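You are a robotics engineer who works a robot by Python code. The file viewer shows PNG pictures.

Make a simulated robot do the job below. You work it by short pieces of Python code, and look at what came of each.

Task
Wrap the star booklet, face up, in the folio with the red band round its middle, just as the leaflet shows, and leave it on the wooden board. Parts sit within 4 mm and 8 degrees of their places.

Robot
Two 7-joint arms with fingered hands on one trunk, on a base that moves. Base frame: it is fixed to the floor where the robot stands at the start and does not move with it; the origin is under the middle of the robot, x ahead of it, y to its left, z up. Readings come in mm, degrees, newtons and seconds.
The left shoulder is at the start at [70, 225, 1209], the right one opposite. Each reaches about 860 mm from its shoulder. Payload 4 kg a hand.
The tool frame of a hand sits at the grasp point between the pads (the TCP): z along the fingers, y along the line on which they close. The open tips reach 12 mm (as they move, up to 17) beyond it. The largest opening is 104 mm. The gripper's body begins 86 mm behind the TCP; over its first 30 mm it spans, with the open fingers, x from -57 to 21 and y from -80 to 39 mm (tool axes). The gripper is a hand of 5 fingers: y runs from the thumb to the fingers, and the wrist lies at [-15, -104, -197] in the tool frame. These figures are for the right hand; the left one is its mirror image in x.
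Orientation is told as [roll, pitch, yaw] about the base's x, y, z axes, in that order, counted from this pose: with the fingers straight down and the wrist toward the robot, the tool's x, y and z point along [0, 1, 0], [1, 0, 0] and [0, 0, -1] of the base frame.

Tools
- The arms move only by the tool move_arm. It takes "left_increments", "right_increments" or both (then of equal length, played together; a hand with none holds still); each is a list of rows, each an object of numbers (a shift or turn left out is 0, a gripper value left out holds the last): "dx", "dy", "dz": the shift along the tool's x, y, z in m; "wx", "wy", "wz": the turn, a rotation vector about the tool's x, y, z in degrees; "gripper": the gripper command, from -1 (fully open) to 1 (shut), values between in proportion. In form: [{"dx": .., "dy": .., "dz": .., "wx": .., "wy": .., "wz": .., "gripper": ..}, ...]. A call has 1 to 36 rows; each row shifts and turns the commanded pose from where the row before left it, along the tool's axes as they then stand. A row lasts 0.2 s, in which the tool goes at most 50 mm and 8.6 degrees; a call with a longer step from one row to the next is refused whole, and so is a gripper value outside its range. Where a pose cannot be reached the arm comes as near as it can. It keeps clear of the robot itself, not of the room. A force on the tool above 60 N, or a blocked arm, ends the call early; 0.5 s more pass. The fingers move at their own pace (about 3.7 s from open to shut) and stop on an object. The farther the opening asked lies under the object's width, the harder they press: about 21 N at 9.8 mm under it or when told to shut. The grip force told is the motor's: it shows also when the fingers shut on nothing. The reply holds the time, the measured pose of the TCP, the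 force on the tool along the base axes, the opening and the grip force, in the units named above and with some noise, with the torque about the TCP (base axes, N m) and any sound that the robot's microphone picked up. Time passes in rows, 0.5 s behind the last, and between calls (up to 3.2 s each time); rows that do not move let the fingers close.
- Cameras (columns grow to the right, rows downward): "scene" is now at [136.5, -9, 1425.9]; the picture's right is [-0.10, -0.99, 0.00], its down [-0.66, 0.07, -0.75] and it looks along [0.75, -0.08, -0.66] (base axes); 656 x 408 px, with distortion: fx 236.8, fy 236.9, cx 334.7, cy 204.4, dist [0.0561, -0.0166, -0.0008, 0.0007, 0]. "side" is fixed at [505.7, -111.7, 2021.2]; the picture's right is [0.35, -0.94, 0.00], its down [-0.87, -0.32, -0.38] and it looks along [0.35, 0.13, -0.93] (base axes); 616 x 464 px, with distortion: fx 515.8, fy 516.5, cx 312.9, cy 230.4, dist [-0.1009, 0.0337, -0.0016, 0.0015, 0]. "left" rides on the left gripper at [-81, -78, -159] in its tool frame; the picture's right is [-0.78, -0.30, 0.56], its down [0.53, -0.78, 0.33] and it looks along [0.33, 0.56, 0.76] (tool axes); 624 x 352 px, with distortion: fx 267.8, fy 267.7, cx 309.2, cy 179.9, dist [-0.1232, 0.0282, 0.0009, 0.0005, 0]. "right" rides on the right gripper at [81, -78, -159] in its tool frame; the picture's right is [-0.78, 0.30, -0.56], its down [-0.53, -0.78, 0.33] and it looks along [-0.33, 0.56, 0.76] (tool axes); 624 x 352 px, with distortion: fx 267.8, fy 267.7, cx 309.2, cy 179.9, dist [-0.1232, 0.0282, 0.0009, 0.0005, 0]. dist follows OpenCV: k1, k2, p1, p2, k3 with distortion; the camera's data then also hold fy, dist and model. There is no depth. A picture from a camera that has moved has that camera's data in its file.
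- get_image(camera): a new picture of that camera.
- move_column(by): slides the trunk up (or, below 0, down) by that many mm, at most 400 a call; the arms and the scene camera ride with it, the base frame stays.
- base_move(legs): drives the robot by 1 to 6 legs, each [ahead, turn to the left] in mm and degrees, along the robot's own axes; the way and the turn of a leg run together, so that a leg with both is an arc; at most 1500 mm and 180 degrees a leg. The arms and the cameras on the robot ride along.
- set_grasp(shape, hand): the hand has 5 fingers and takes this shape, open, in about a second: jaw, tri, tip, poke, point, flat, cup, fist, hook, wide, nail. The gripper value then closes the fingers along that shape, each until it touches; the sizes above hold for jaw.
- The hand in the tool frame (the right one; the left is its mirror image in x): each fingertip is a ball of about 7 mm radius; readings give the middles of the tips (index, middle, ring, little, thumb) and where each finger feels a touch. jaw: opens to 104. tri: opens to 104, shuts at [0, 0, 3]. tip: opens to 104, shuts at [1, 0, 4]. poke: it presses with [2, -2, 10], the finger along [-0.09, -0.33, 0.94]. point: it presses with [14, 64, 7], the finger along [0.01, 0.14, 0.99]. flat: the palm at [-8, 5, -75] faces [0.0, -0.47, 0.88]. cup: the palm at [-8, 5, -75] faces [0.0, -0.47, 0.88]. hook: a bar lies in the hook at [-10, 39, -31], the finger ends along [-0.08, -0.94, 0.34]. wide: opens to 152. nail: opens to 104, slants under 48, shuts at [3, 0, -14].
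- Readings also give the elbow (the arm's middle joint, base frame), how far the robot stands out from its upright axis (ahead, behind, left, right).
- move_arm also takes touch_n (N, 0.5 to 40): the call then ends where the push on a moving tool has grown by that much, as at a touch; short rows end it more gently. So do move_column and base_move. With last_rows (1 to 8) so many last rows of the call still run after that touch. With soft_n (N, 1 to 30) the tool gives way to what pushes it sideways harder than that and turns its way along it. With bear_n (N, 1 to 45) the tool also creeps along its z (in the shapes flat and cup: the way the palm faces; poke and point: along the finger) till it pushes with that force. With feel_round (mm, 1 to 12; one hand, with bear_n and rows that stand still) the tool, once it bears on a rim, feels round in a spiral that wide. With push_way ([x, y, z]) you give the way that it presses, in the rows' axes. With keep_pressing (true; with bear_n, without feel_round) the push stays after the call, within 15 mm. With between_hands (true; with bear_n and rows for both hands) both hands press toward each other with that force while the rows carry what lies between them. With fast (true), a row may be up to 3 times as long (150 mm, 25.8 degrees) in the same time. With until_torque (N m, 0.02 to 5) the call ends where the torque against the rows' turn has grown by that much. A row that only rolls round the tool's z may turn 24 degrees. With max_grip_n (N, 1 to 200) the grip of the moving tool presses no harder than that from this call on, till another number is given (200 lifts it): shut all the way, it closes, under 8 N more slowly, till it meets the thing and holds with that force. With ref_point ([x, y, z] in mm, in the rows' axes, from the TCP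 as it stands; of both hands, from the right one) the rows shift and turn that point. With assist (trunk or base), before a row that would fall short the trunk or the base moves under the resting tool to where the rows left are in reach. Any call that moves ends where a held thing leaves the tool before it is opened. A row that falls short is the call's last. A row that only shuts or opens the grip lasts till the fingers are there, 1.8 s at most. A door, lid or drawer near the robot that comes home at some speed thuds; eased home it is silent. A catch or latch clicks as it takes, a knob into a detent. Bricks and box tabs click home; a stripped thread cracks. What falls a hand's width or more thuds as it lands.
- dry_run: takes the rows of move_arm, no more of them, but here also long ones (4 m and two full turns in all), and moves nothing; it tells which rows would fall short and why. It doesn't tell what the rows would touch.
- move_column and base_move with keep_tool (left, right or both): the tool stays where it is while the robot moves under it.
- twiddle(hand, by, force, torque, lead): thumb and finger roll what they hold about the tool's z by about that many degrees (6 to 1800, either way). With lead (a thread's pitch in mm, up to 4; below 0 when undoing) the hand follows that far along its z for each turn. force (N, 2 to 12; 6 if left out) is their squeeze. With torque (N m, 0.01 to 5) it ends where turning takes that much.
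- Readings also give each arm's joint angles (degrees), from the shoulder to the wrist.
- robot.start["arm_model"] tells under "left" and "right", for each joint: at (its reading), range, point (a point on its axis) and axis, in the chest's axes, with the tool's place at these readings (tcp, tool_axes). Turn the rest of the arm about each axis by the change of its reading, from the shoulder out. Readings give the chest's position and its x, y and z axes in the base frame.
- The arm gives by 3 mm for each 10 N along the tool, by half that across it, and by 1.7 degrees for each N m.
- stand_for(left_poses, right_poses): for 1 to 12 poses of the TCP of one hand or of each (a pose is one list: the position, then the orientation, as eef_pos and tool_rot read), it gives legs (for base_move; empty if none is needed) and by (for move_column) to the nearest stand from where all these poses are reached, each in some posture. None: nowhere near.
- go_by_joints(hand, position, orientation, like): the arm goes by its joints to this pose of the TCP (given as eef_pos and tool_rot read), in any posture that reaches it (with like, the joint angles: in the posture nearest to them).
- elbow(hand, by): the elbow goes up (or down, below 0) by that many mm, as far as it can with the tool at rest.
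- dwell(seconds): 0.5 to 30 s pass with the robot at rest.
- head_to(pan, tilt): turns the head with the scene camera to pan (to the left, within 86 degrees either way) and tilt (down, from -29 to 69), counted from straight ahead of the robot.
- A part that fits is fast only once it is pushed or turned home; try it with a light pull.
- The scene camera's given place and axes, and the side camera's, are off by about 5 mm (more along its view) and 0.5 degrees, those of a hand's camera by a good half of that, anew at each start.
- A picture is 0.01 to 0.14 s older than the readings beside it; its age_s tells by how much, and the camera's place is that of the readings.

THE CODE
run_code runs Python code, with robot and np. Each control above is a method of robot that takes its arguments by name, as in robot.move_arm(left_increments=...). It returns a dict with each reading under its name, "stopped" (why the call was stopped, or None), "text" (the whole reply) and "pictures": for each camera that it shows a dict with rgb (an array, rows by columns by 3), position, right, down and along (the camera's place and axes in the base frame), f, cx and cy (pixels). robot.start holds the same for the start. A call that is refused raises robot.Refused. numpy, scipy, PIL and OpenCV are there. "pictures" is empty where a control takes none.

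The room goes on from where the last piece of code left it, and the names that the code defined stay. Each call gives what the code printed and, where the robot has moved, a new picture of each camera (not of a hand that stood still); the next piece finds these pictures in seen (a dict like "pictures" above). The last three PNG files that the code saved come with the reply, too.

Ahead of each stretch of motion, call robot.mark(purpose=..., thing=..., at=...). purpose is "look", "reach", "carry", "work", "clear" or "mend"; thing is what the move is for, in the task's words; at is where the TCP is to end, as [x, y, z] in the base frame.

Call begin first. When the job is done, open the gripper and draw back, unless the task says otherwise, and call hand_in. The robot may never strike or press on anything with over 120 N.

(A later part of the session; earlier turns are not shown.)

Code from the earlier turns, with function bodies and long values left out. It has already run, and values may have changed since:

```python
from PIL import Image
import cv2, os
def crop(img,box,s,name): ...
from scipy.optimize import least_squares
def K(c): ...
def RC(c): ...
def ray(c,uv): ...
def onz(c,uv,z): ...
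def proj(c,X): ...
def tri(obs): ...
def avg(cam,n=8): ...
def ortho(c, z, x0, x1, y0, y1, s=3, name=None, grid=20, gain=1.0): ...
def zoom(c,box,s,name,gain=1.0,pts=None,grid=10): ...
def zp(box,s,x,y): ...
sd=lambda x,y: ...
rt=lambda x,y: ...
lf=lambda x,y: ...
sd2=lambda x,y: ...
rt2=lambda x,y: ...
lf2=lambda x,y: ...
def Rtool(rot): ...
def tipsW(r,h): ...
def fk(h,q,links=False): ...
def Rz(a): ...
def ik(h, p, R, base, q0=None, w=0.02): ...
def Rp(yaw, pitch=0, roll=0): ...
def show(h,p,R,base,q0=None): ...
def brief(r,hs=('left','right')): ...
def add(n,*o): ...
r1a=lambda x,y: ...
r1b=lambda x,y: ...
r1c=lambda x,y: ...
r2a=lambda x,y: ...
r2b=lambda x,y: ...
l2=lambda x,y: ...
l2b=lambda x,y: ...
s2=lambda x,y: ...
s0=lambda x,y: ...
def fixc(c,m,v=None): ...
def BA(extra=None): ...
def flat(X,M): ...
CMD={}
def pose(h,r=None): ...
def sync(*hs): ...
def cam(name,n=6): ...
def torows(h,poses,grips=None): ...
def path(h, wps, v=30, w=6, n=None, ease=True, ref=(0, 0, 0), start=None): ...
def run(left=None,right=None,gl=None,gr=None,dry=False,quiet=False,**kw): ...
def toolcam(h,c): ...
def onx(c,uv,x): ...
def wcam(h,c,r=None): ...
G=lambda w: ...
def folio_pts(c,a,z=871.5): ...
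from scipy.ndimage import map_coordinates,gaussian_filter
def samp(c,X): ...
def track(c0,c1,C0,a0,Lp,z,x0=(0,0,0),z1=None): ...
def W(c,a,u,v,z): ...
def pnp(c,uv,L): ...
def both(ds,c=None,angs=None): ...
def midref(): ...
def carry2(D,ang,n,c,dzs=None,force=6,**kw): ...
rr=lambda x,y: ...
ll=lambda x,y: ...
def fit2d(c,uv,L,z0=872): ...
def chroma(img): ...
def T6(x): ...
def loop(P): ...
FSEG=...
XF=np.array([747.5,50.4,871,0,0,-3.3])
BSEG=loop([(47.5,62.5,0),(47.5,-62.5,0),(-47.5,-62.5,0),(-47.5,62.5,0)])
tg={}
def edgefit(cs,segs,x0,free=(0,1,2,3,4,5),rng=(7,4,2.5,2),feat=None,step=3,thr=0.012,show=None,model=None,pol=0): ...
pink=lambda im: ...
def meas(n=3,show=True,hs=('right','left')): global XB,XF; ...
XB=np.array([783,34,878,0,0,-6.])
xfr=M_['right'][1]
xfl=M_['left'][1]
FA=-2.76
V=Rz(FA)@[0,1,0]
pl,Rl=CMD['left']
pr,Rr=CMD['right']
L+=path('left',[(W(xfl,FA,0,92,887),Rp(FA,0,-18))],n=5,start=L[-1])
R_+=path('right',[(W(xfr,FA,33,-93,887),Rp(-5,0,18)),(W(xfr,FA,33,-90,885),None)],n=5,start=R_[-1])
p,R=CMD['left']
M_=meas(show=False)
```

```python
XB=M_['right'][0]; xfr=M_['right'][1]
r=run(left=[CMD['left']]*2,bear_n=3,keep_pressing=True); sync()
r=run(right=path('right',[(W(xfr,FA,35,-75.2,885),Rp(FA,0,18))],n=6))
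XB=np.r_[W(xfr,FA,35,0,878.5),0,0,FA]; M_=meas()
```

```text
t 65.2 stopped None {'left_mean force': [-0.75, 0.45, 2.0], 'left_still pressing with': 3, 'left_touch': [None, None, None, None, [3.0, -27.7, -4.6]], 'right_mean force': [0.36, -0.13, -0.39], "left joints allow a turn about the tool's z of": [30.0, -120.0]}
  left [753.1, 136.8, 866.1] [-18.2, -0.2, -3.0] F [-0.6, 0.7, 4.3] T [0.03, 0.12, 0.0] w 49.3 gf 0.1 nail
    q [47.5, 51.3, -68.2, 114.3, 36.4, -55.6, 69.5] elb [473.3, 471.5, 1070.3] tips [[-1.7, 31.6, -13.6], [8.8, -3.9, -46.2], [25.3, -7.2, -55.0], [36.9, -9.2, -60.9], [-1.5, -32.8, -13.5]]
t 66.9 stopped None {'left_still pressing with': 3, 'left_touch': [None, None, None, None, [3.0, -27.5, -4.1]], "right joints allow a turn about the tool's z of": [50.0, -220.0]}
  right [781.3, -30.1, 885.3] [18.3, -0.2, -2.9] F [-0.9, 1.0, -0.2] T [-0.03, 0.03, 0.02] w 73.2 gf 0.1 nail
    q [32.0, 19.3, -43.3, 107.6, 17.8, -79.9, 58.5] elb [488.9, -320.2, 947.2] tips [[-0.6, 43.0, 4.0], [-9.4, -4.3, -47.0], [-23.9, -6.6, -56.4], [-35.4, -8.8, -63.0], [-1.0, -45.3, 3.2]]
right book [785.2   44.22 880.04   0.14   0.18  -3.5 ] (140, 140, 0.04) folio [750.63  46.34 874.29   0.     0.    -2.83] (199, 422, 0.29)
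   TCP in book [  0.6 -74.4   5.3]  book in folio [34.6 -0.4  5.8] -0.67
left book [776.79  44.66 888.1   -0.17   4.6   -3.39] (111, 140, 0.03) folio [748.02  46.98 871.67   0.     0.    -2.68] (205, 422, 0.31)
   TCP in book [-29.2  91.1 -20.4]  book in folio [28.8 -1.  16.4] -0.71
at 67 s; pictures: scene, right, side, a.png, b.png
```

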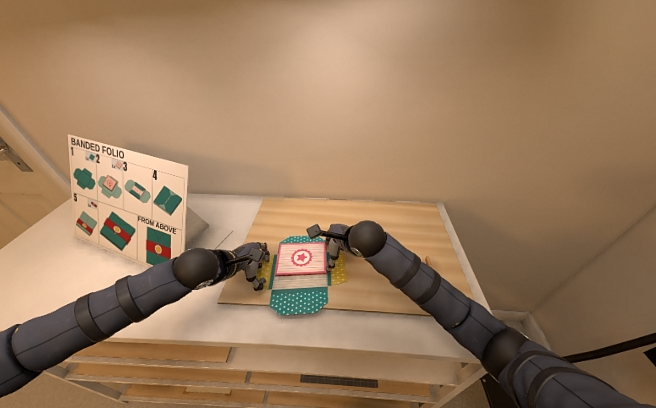

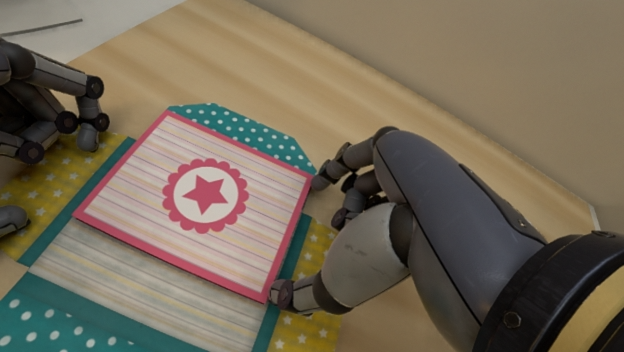

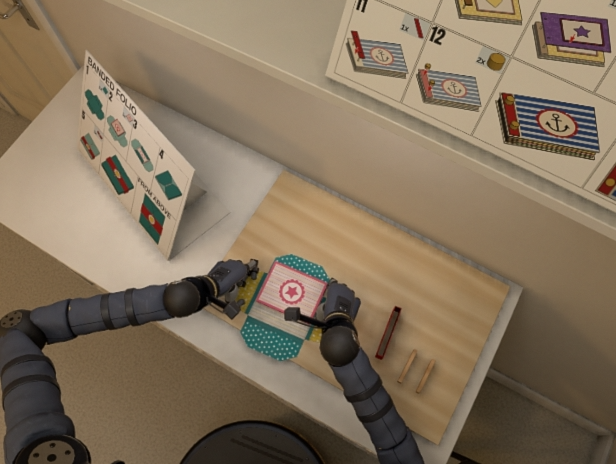

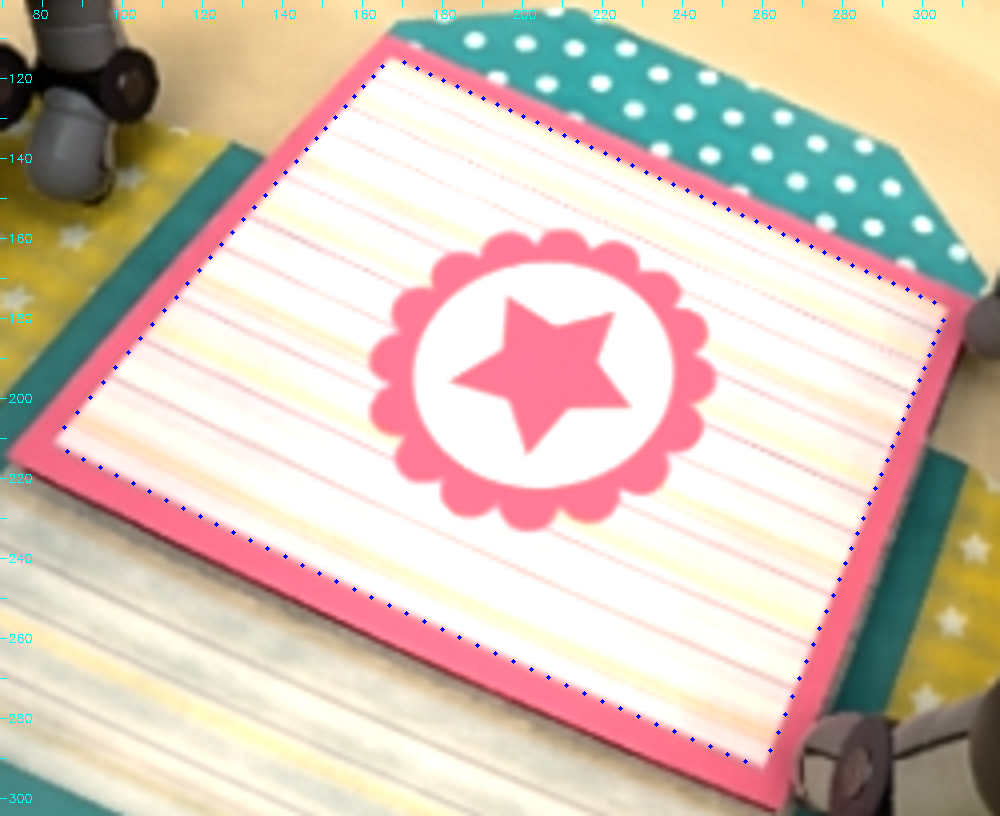

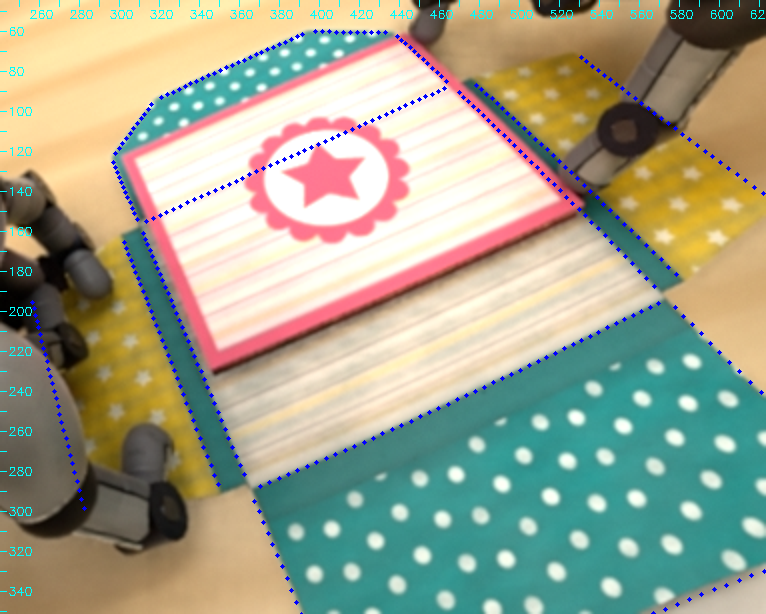

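```python
xfr=M_['right'][1]; XB=M_['right'][0]; FA=-2.8
robot.mark(purpose='carry',thing='star booklet',at=[float(v) for v in W(xfr,FA,58,0,885).round()])
Rq=Rp(FA+90.6,0,8)
pp=path('right',[(W(xfr,FA,37,-79,898),Rp(FA+3,0,18)),(W(xfr,FA,78,-45,912),Rp(FA+50,0,13)),(W(xfr,FA,100,-2,900),Rq),(W(xfr,FA,99,0,884.8),Rq)],v=20,w=6.5)
run(right=pp,dry=True); r=run(right=pp)
M_=meas(hs=('right',),show=False)
```

```text
every row is in reach
right fingertips at the last pose, as now bent (base frame): [[850.0, 86.0, 881.0], [864.0, 39.0, 930.0], [880.0, 35.0, 937.0], [893.0, 32.0, 941.0], [847.0, -2.0, 881.0]]
t 71.1 stopped None {'left_still pressing with': 3, 'left_touch': [None, None, None, None, [3.4, -27.8, -5.3]], "right joints allow a turn about the tool's z of": [140.0, -10.0]}
  right [847.3, 43.1, 884.4] [7.9, -0.3, 87.8] F [0.0, -0.1, 0.9] T [-0.01, -0.01, 0.01] w 73.2 gf 0.0 nail
    q [63.8, -0.8, -48.0, 40.2, 77.3, -79.5, -58.1] elb [611.1, -207.1, 1072.5] tips [[-0.6, 43.0, 4.0], [-9.4, -4.3, -47.0], [-23.9, -6.6, -56.4], [-35.4, -8.8, -63.0], [-1.0, -45.3, 3.2]]
right book [785.12  45.39 880.65   0.14  12.52  -3.25] (97, 140, 0.09) folio [748.21  46.78 872.86   0.     0.    -2.69] (207, 424, 0.31)
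   TCP in book [62.2  1.2  3.8]  book in folio [36.9  0.3  7.8] -0.56
at 71 s; pictures: scene, right, side
```

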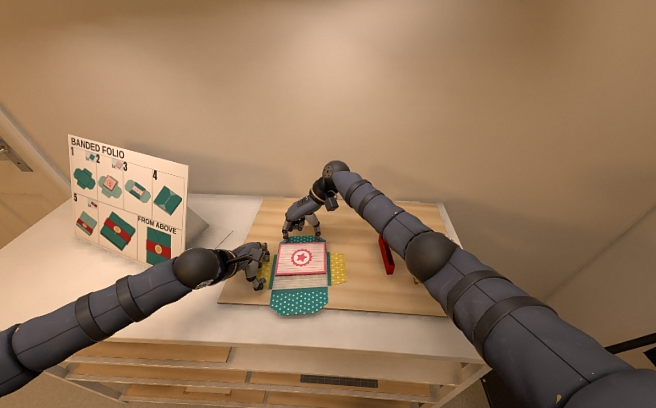

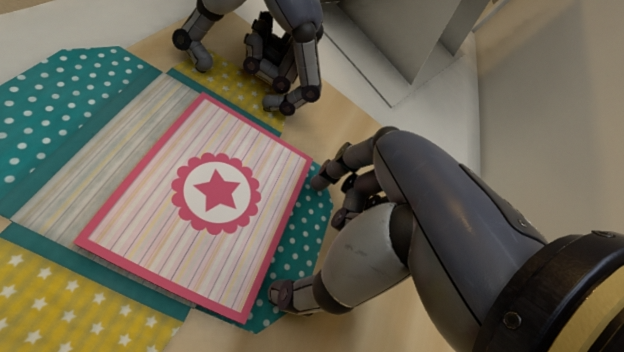

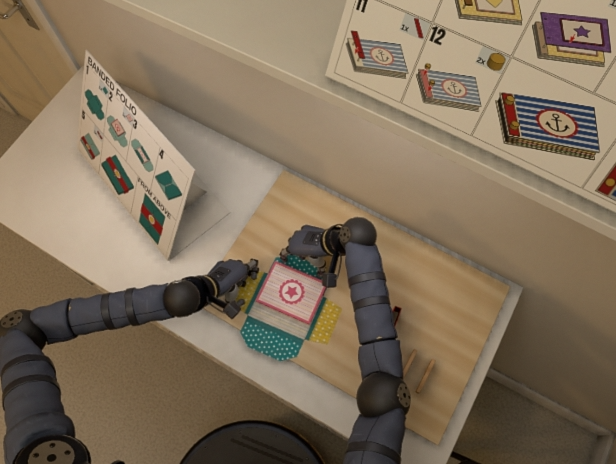

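```python
def meas(rel=None,n=3,show=True,hs=('right',)):
    global XB,XF; out={}
    for h in hs:
        c=wcam(h,cam(h,n)); xf,qf=edgefit(c,FSEG,XF,free=(0,1,2,5),show=('b.png' if h==hs[-1] and show else None))
        best=None
        for du,dv in [(0,0),(3,0),(-3,0),(0,3),(0,-3)]:
            x0=np.r_[W(xf,xf[5],rel[0]+du,rel[1]+dv,xf[2]+6),0,0,xf[5]]
            xb,qb=edgefit(c,BSEG,x0,free=(0,1,2,5),feat=pink,pol=-1,rng=(5,3,2),thr=.04)
            if best is None or qb[0]>best[1][0]: best=(xb,qb)
        xb,qb=edgefit(c,BSEG,best[0],feat=pink,pol=-1,rng=(2,2),thr=.04,show=('a.png' if h==hs[0] and show else None))
        print(h,'book',xb,qb,'folio',xf,qf); print('   TCP in book',((pose(h)[0]-xb[:3])@Rz(xb[5])).round(1),' book in folio',((xb[:3]-xf[:3])@Rz(xf[5])).round(1),round(xb[5]-xf[5],2)); out[h]=(xb,xf,c)
    XB=np.mean([out[h][0] for h in hs],0); XF=np.mean([out[h][1] for h in hs],0)
    return out
M_=meas((34.6,0),show=False); xfr=M_['right'][1]
r=run(right=path('right',[(CMD['right'][0]+Rz(FA)@[-36,0,0],None)],v=7))
M_=meas((5,0))
```

```text
right book [782.19  45.67 878.7    0.17   0.01  -3.33] (140, 140, 0.05) folio [748.21  46.78 872.87   0.     0.    -2.69] (205, 422, 0.3)
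   TCP in book [65.1  1.2  5.7]  book in folio [34.   0.5  5.8] -0.64
t 72.7 stopped None {'left_still pressing with': 3, 'left_touch': [None, None, None, None, [3.2, -28.2, -5.0]], "right joints allow a turn about the tool's z of": [150.0, -30.0]}
  right [813.0, 44.5, 884.8] [7.7, -0.2, 87.8] F [0.0, 1.0, 0.4] T [0.01, 0.02, 0.02] w 73.2 gf 0.1 nail
    q [58.6, 4.9, -50.4, 56.8, 77.0, -79.3, -48.9] elb [595.1, -238.6, 1046.4] tips [[-0.6, 43.0, 4.0], [-9.4, -4.3, -47.0], [-23.9, -6.6, -56.4], [-35.4, -8.8, -63.0], [0.1, -44.1, 2.7]]
right book [754.39  46.45 879.11   0.05  -0.07  -2.58] (140, 140, 0.05) folio [748.67  46.29 873.53   0.     0.    -2.7 ] (209, 422, 0.29)
   TCP in book [58.6  0.7  5.7]  book in folio [5.7 0.4 5.6] 0.12
at 73 s; pictures: scene, right, side, b.png, a.png
```

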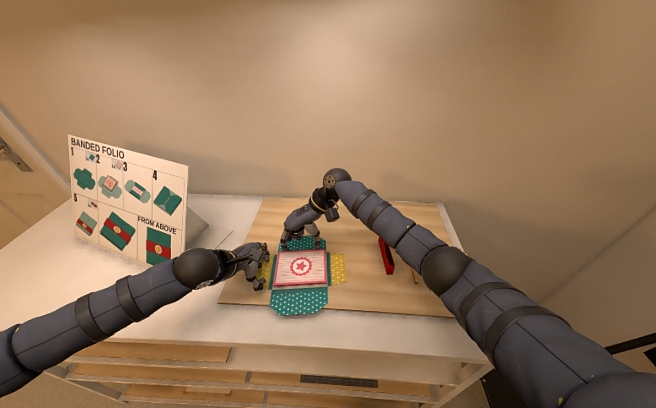

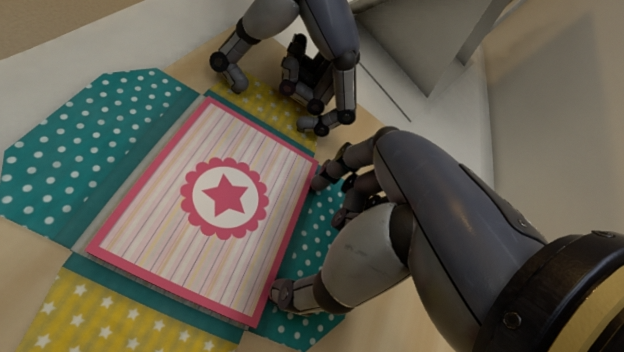

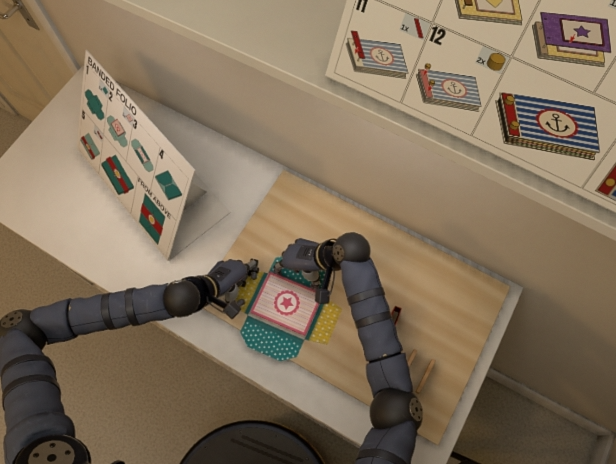

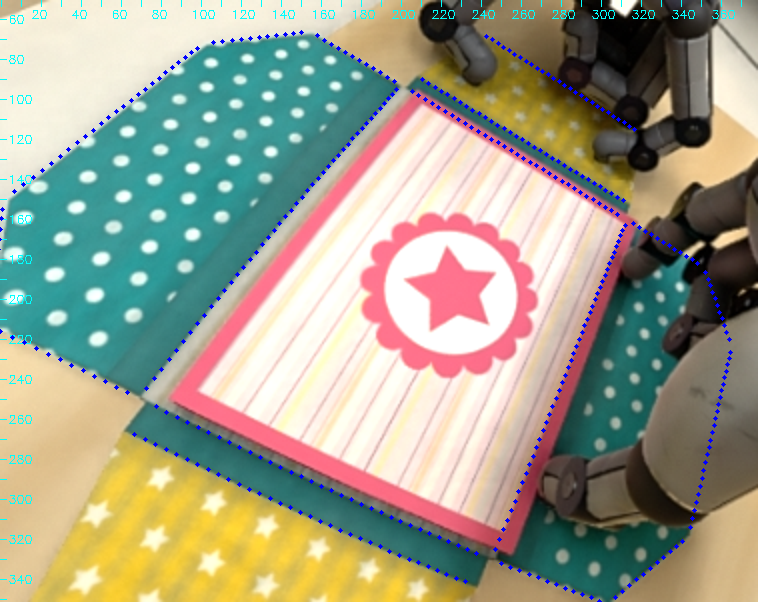

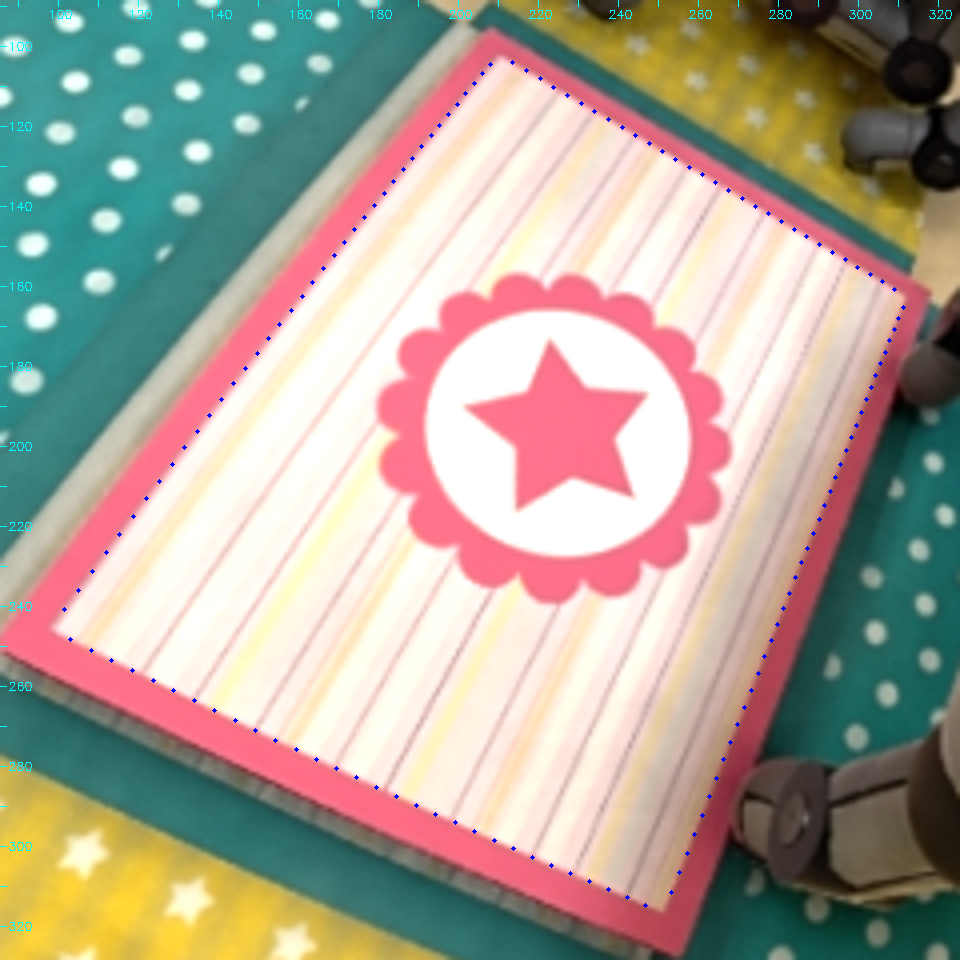

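```python
r=run(right=path('right',[(CMD['right'][0]+Rz(FA)@[-5.6,-0.2,0],None)],n=3))
M_=meas((0,0),n=8,show=False)
c=M_['right'][2]; pl,Rl=pose('left')
zoom(c,(195,30,375,160),7,'a.png',2.6,pts=np.r_[tipsW(r,'left')[[0,4]],[pl+Rl@r['left_touch'][4]]])
cl=wcam('left',cam('left',8)); zoom(cl,(250,100,520,330),4,'b.png',2.2,pts=np.r_[tipsW(r,'left')[[0,4]],[pl+Rl@r['left_touch'][4]]])
```

```text
t 73.5 stopped None {'left_still pressing with': 3, 'left_touch': [None, None, None, None, [2.4, -27.6, -3.4]], "right joints allow a turn about the tool's z of": [160.0, -30.0]}
  right [807.0, 45.1, 884.5] [7.7, -0.2, 87.9] F [0.2, -0.3, 2.2] T [-0.01, 0.0, 0.05] w 73.2 gf 0.1 nail
    q [57.8, 5.5, -50.4, 59.1, 76.7, -79.4, -47.6] elb [595.9, -241.3, 1041.6] tips [[-0.6, 43.0, 4.0], [-9.4, -4.3, -47.0], [-23.9, -6.6, -56.4], [-35.4, -8.8, -63.0], [0.1, -44.1, 2.7]]
right book [748.47  47.   878.65   0.02  -0.07  -2.44] (140, 140, 0.04) folio [749.42  46.27 872.72   0.     0.    -2.61] (197, 420, 0.35)
   TCP in book [58.6  0.6  5.9]  book in folio [-1.   0.7  5.9] 0.17
at 74 s; pictures: scene, right, side, a.png, b.png
```

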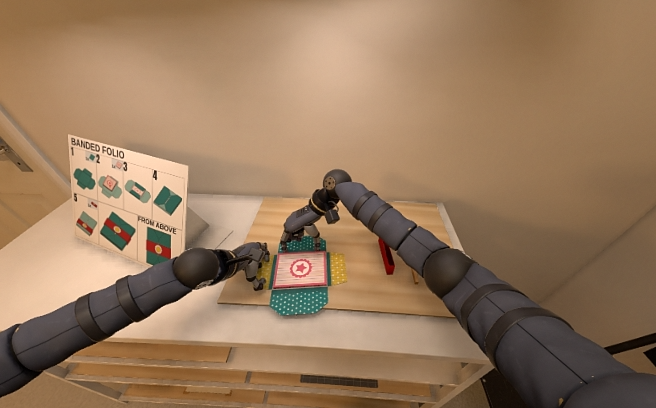

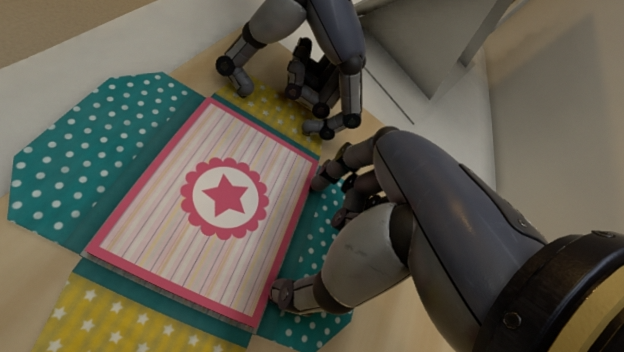

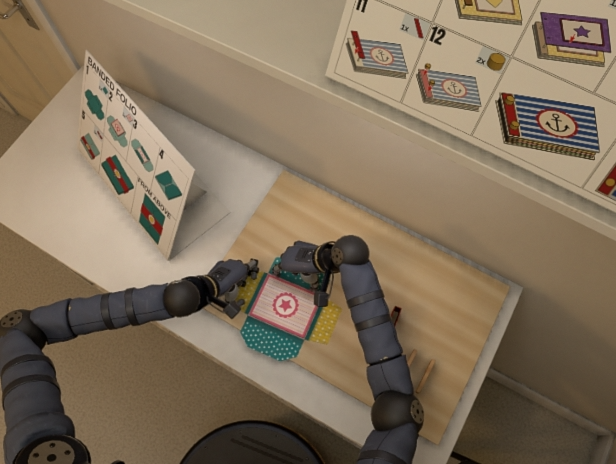

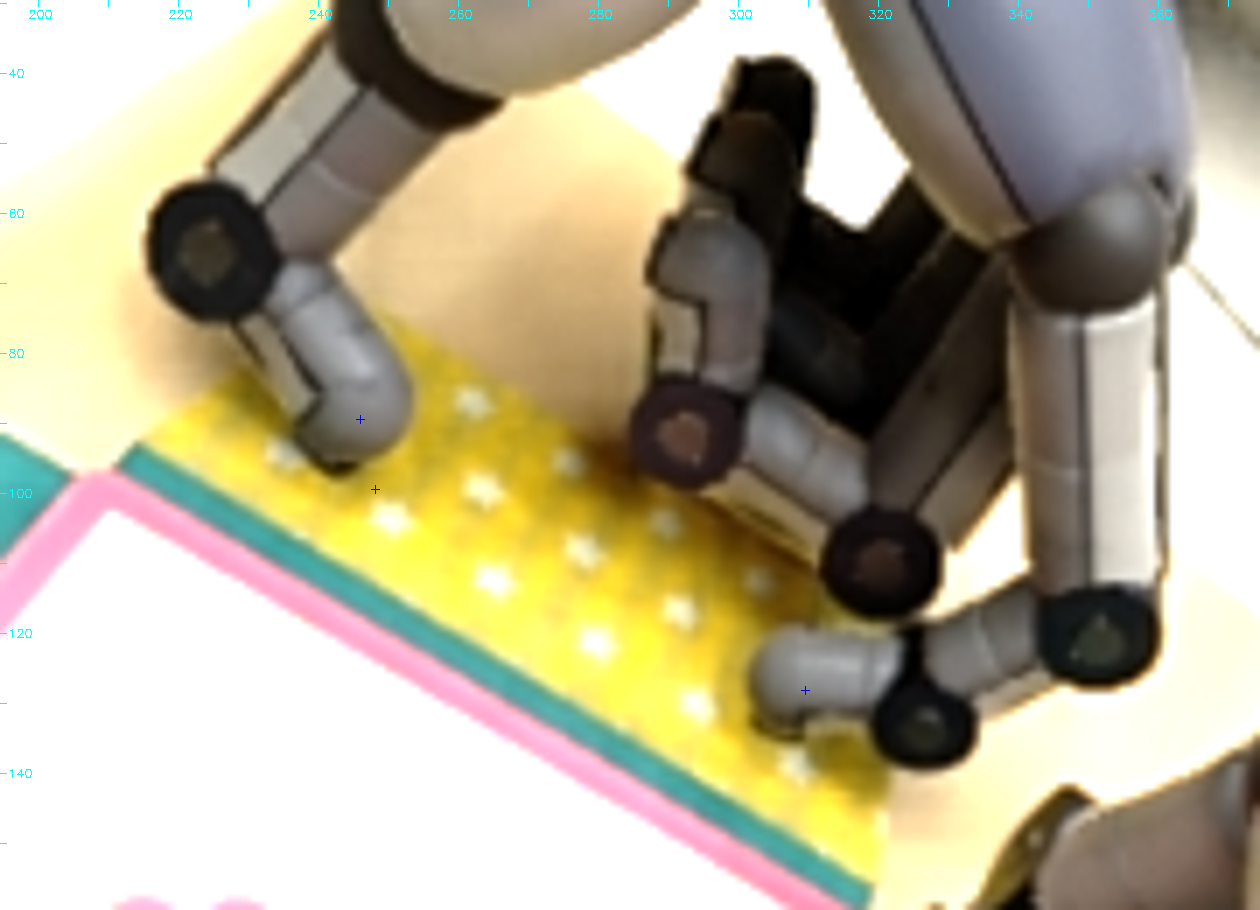

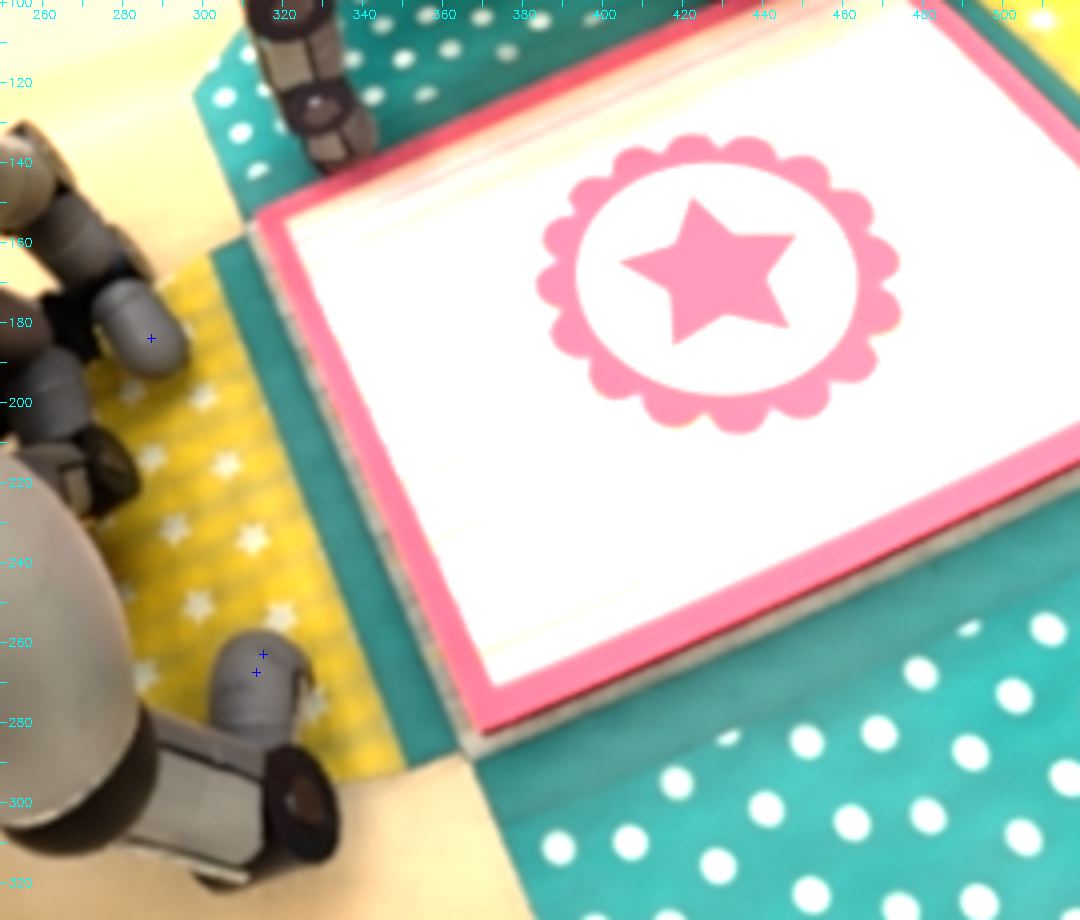

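```python
XFr=np.array([749.0,46.3,873,0,0,-2.65]); FA=-2.65
NT=np.array([1,-27.8,-4.7])
Rq=Rp(FA+90,10,0)
robot.mark(purpose='reach',thing='right short flap of the folio',at=[float(v) for v in (W(XFr,FA,-18,-127,870)-Rq@NT).round()])
p,R=CMD['right']; n0=p+R@NT
pp=path('right',[(n0+[4,-2,14],None),(W(XFr,FA,15,-100,905),Rp(FA+90,7,2)),(W(XFr,FA,-18,-127,885),Rq),(W(XFr,FA,-18,-127,874),Rq)],v=18,ref=NT)
r=run(right=pp,gr=[None,None]+[G(50)]*(len(pp)-2))
r=run(right=[CMD['right']]*2,bear_n=2.5); sync('right')
c=wcam('right',cam('right')); p,R=pose('right'); print((p+R@NT).round(1))
zoom(c,(150,130,380,345),5,'a.png',2.2,pts=[p+R@NT,p+R@(NT+[5,0,0])])
print(edgefit(c,FSEG,XFr,free=(0,1,2,5)))
```

```text
t 76.0 stopped None {'left_still pressing with': 3, 'left_touch': [None, None, None, None, [2.5, -28.0, -4.1]], "right joints allow a turn about the tool's z of": [130.0, -150.0]}
  right [726.7, -49.2, 873.8] [0.3, -10.1, 87.2] F [1.0, 0.0, 0.3] T [0.03, 0.01, 0.01] w 49.4 gf 0.0 nail
    q [36.8, 29.2, -41.5, 95.9, 79.8, -72.3, -47.4] elb [497.3, -372.7, 983.7] tips [[1.2, 32.8, -13.8], [-9.4, -4.3, -47.0], [-25.3, -6.8, -55.6], [-36.1, -7.4, -61.2], [1.4, -33.3, -13.0]]
t 76.7 stopped None {'left_mean force': [0.65, -0.06, 3.17], 'left_still pressing with': 3, 'left_touch': [None, None, None, None, [3.0, -28.0, -4.0]], 'right_mean force': [0.09, -0.2, -0.24], "right joints allow a turn about the tool's z of": [130.0, -150.0]}
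  right [727.1, -49.2, 871.7] [0.3, -10.0, 87.2] F [-0.4, -0.6, -0.2] T [0.0, -0.01, 0.01] w 49.4 gf 0.1 nail
    q [36.7, 29.0, -41.7, 95.6, 79.6, -72.0, -47.6] elb [495.0, -373.3, 979.1] tips [[1.2, 32.8, -13.8], [-9.4, -4.3, -47.0], [-25.3, -6.8, -55.6], [-36.1, -7.4, -61.2], [1.4, -33.3, -13.0]]
[724.7 -77.3 871.5]
(array([750.15,  45.52, 874.38,   0.  ,   0.  ,  -2.41]), (153, 420, 0.55))
at 77 s; pictures: scene, right, side, a.png
```

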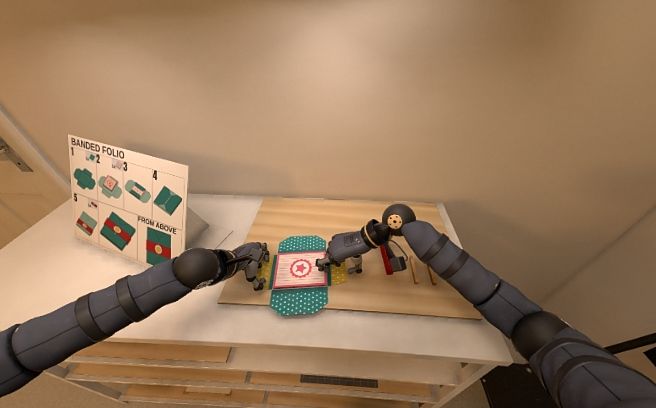

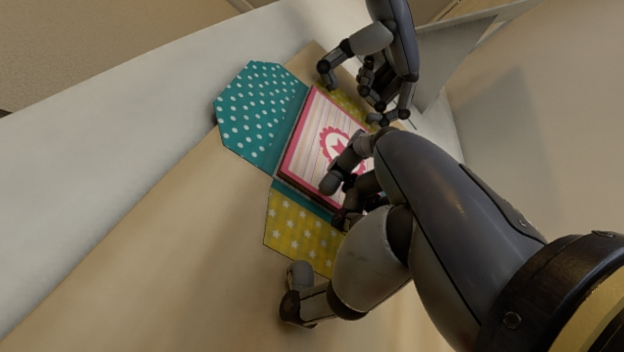

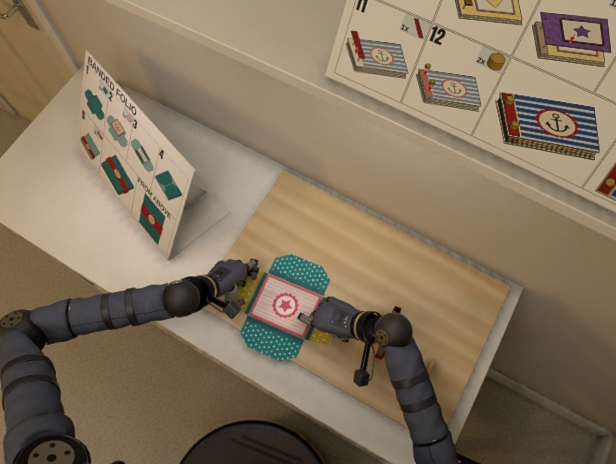

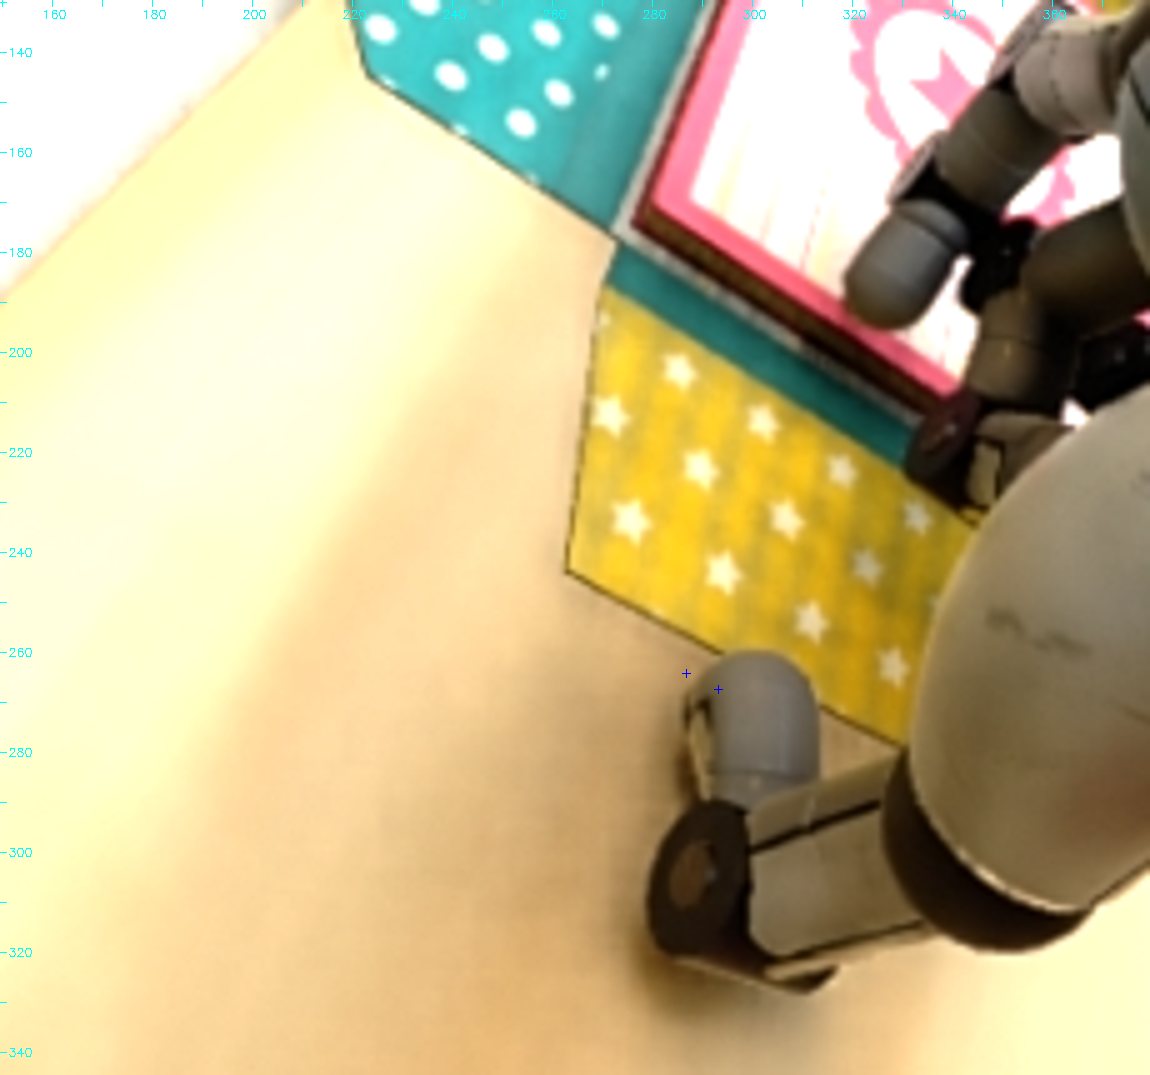

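```python
robot.mark(purpose='work',thing='right short flap of the folio',at=[float(v) for v in W(XFr,FA,-18,-10,880).round()])
r=run(right=[CMD['right']]*4,bear_n=2.5); sync('right'); p,R=CMD['right']; print((p+R@NT).round(1))
V=Rz(FA)@[0,1,0]
if r.get('right_touch'):
    r=run(right=[(p+V*1.3*i,R) for i in range(1,6)]+[(p+V*6.5,R)]*2,bear_n=2.5); sync('right')
c=wcam('right',cam('right')); p,R=pose('right'); print(((p+R@NT-XFr[:3])@Rz(FA)).round(1))
zoom(c,(200,130,380,345),5,'a.png',2.0,pts=[p+R@NT,p+R@(NT+[5,0,0])])
```

```text
t 78.0 stopped None {'left_mean force': [0.59, -0.22, 3.62], 'left_still pressing with': 3, 'left_touch': [None, None, None, None, [2.9, -28.2, -4.1]], 'right_mean force': [-0.01, -0.13, 1.07], 'right_touch': [None, None, None, None, [-2.8, -35.6, -5.2]], "right joints allow a turn about the tool's z of": [130.0, -150.0]}
  right [726.2, -50.7, 869.0] [0.3, -9.9, 87.2] F [0.4, 0.1, 1.1] T [-0.1, -0.02, 0.0] w 49.8 gf 0.0 nail
    q [36.6, 28.9, -41.8, 95.4, 79.4, -71.9, -47.8] elb [496.6, -372.5, 982.8] tips [[1.2, 32.8, -13.8], [-9.4, -4.3, -47.0], [-25.3, -6.8, -55.6], [-36.1, -7.4, -61.2], [0.1, -33.4, -14.4]]
[723.8 -78.8 868.9]
t 79.9 stopped None {'left_mean force': [1.3, 0.79, 3.6], 'left_still pressing with': 3, 'left_touch': [None, None, None, None, [4.1, -31.0, -4.1]], 'right_mean force': [-0.03, -2.14, 1.8], 'right_touch': [None, None, None, None, [-1.6, -32.6, -5.2]], "right joints allow a turn about the tool's z of": [130.0, -150.0]}
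  right [727.5, -43.4, 869.1] [0.4, -10.0, 87.2] F [1.1, -1.9, 0.6] T [-0.05, -0.01, 0.01] w 50.0 gf 0.1 nail
    q [36.9, 28.2, -42.2, 95.3, 78.9, -71.8, -47.3] elb [500.8, -369.6, 982.7] tips [[1.2, 32.8, -13.8], [-9.4, -4.3, -47.0], [-25.3, -6.8, -55.6], [-36.1, -7.4, -61.2], [0.9, -32.6, -13.1]]
[ -18.4 -118.8   -4.1]
at 80 s; pictures: scene, right, side, a.png
```

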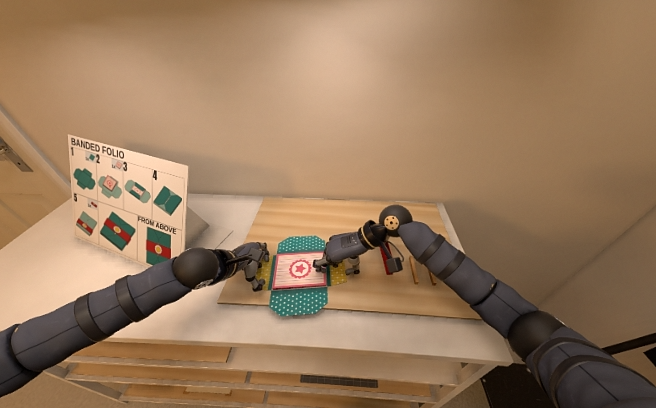

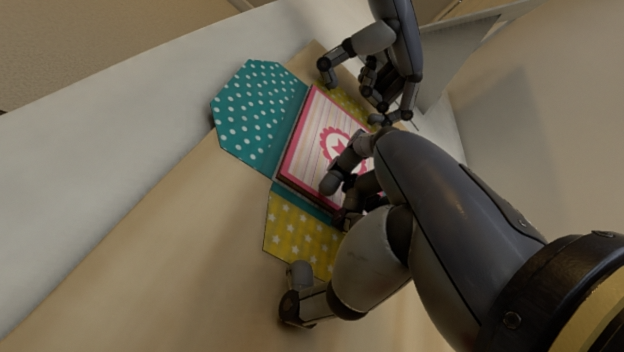

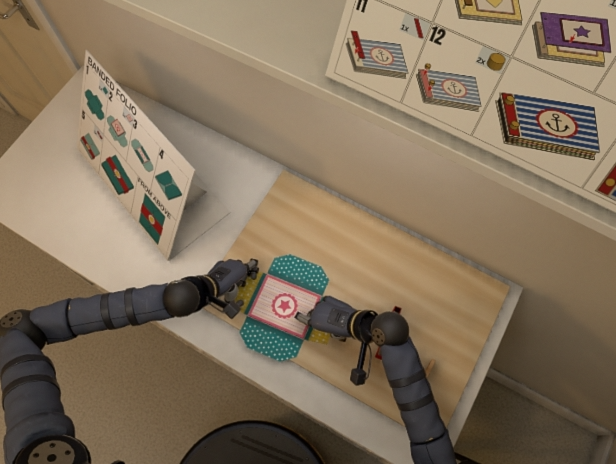

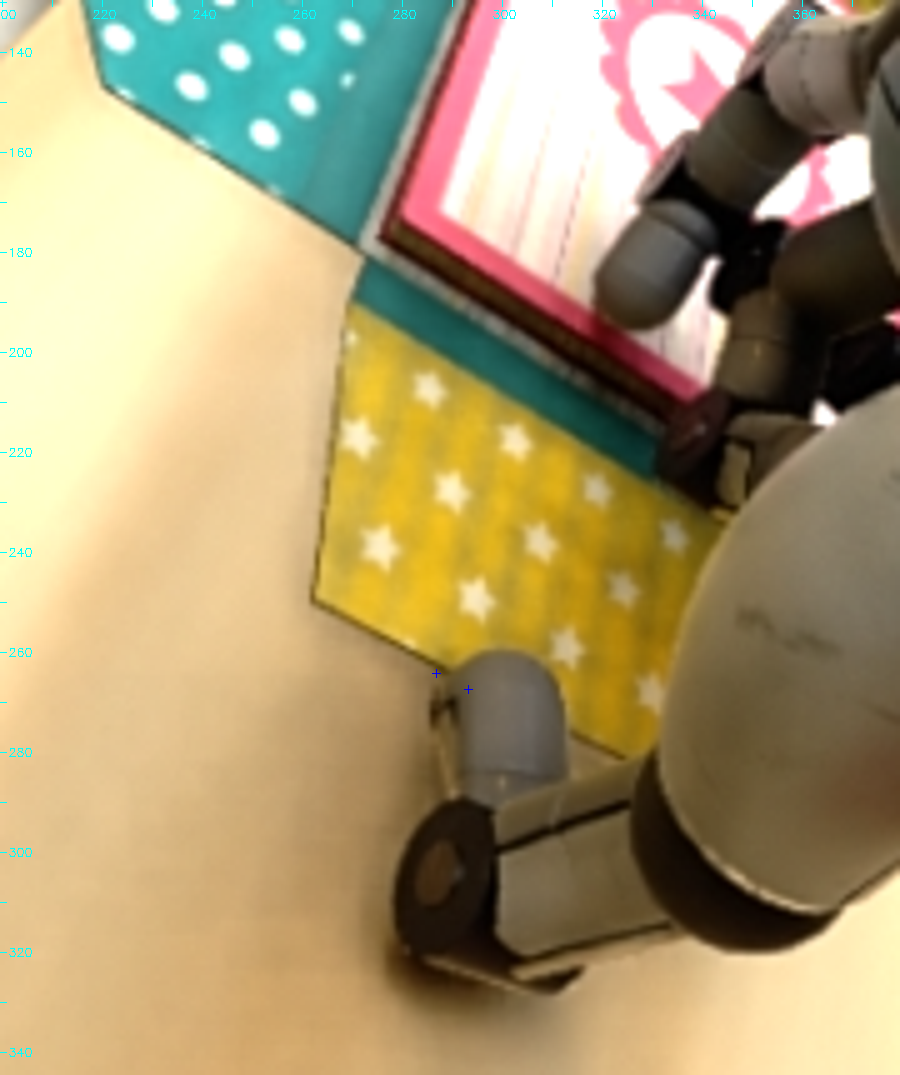

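```python
p,R=CMD['right']
r=run(right=[(p+V*a+[0,0,z],R) for a,z in [(.5,1.2),(1.1,2.8),(1.8,5),(2.8,8),(4.2,11.5),(6,15)]])
c=wcam('right',cam('right')); p,R=pose('right'); print(((p+R@NT-XFr[:3])@Rz(FA)).round(1))
zoom(c,(200,130,380,345),5,'a.png',2.0,pts=[p+R@NT,p+R@(NT+[5,0,0])])
cl=wcam('left',cam('left')); zoom(cl,(400,20,624,230),5,'b.png',2.0)
```

```text
t 81.7 stopped None {'left_still pressing with': 3, 'left_touch': [None, None, None, None, [3.1, -33.5, -3.9]], 'right_touch': [None, None, None, None, [-2.9, -28.1, -5.4]], "right joints allow a turn about the tool's z of": [130.0, -150.0]}
  right [728.4, -35.8, 883.9] [0.2, -10.1, 87.2] F [0.3, -1.0, 1.2] T [-0.04, 0.02, 0.01] w 49.6 gf 0.0 nail
    q [38.2, 27.6, -42.2, 96.1, 78.7, -72.7, -45.2] elb [506.0, -368.2, 984.0] tips [[1.2, 32.8, -13.8], [-9.4, -4.3, -47.0], [-25.3, -6.8, -55.6], [-36.1, -7.4, -61.2], [0.1, -32.3, -14.5]]
[ -17.8 -111.2   10.7]
at 82 s; pictures: scene, right, side, a.png, b.png
```

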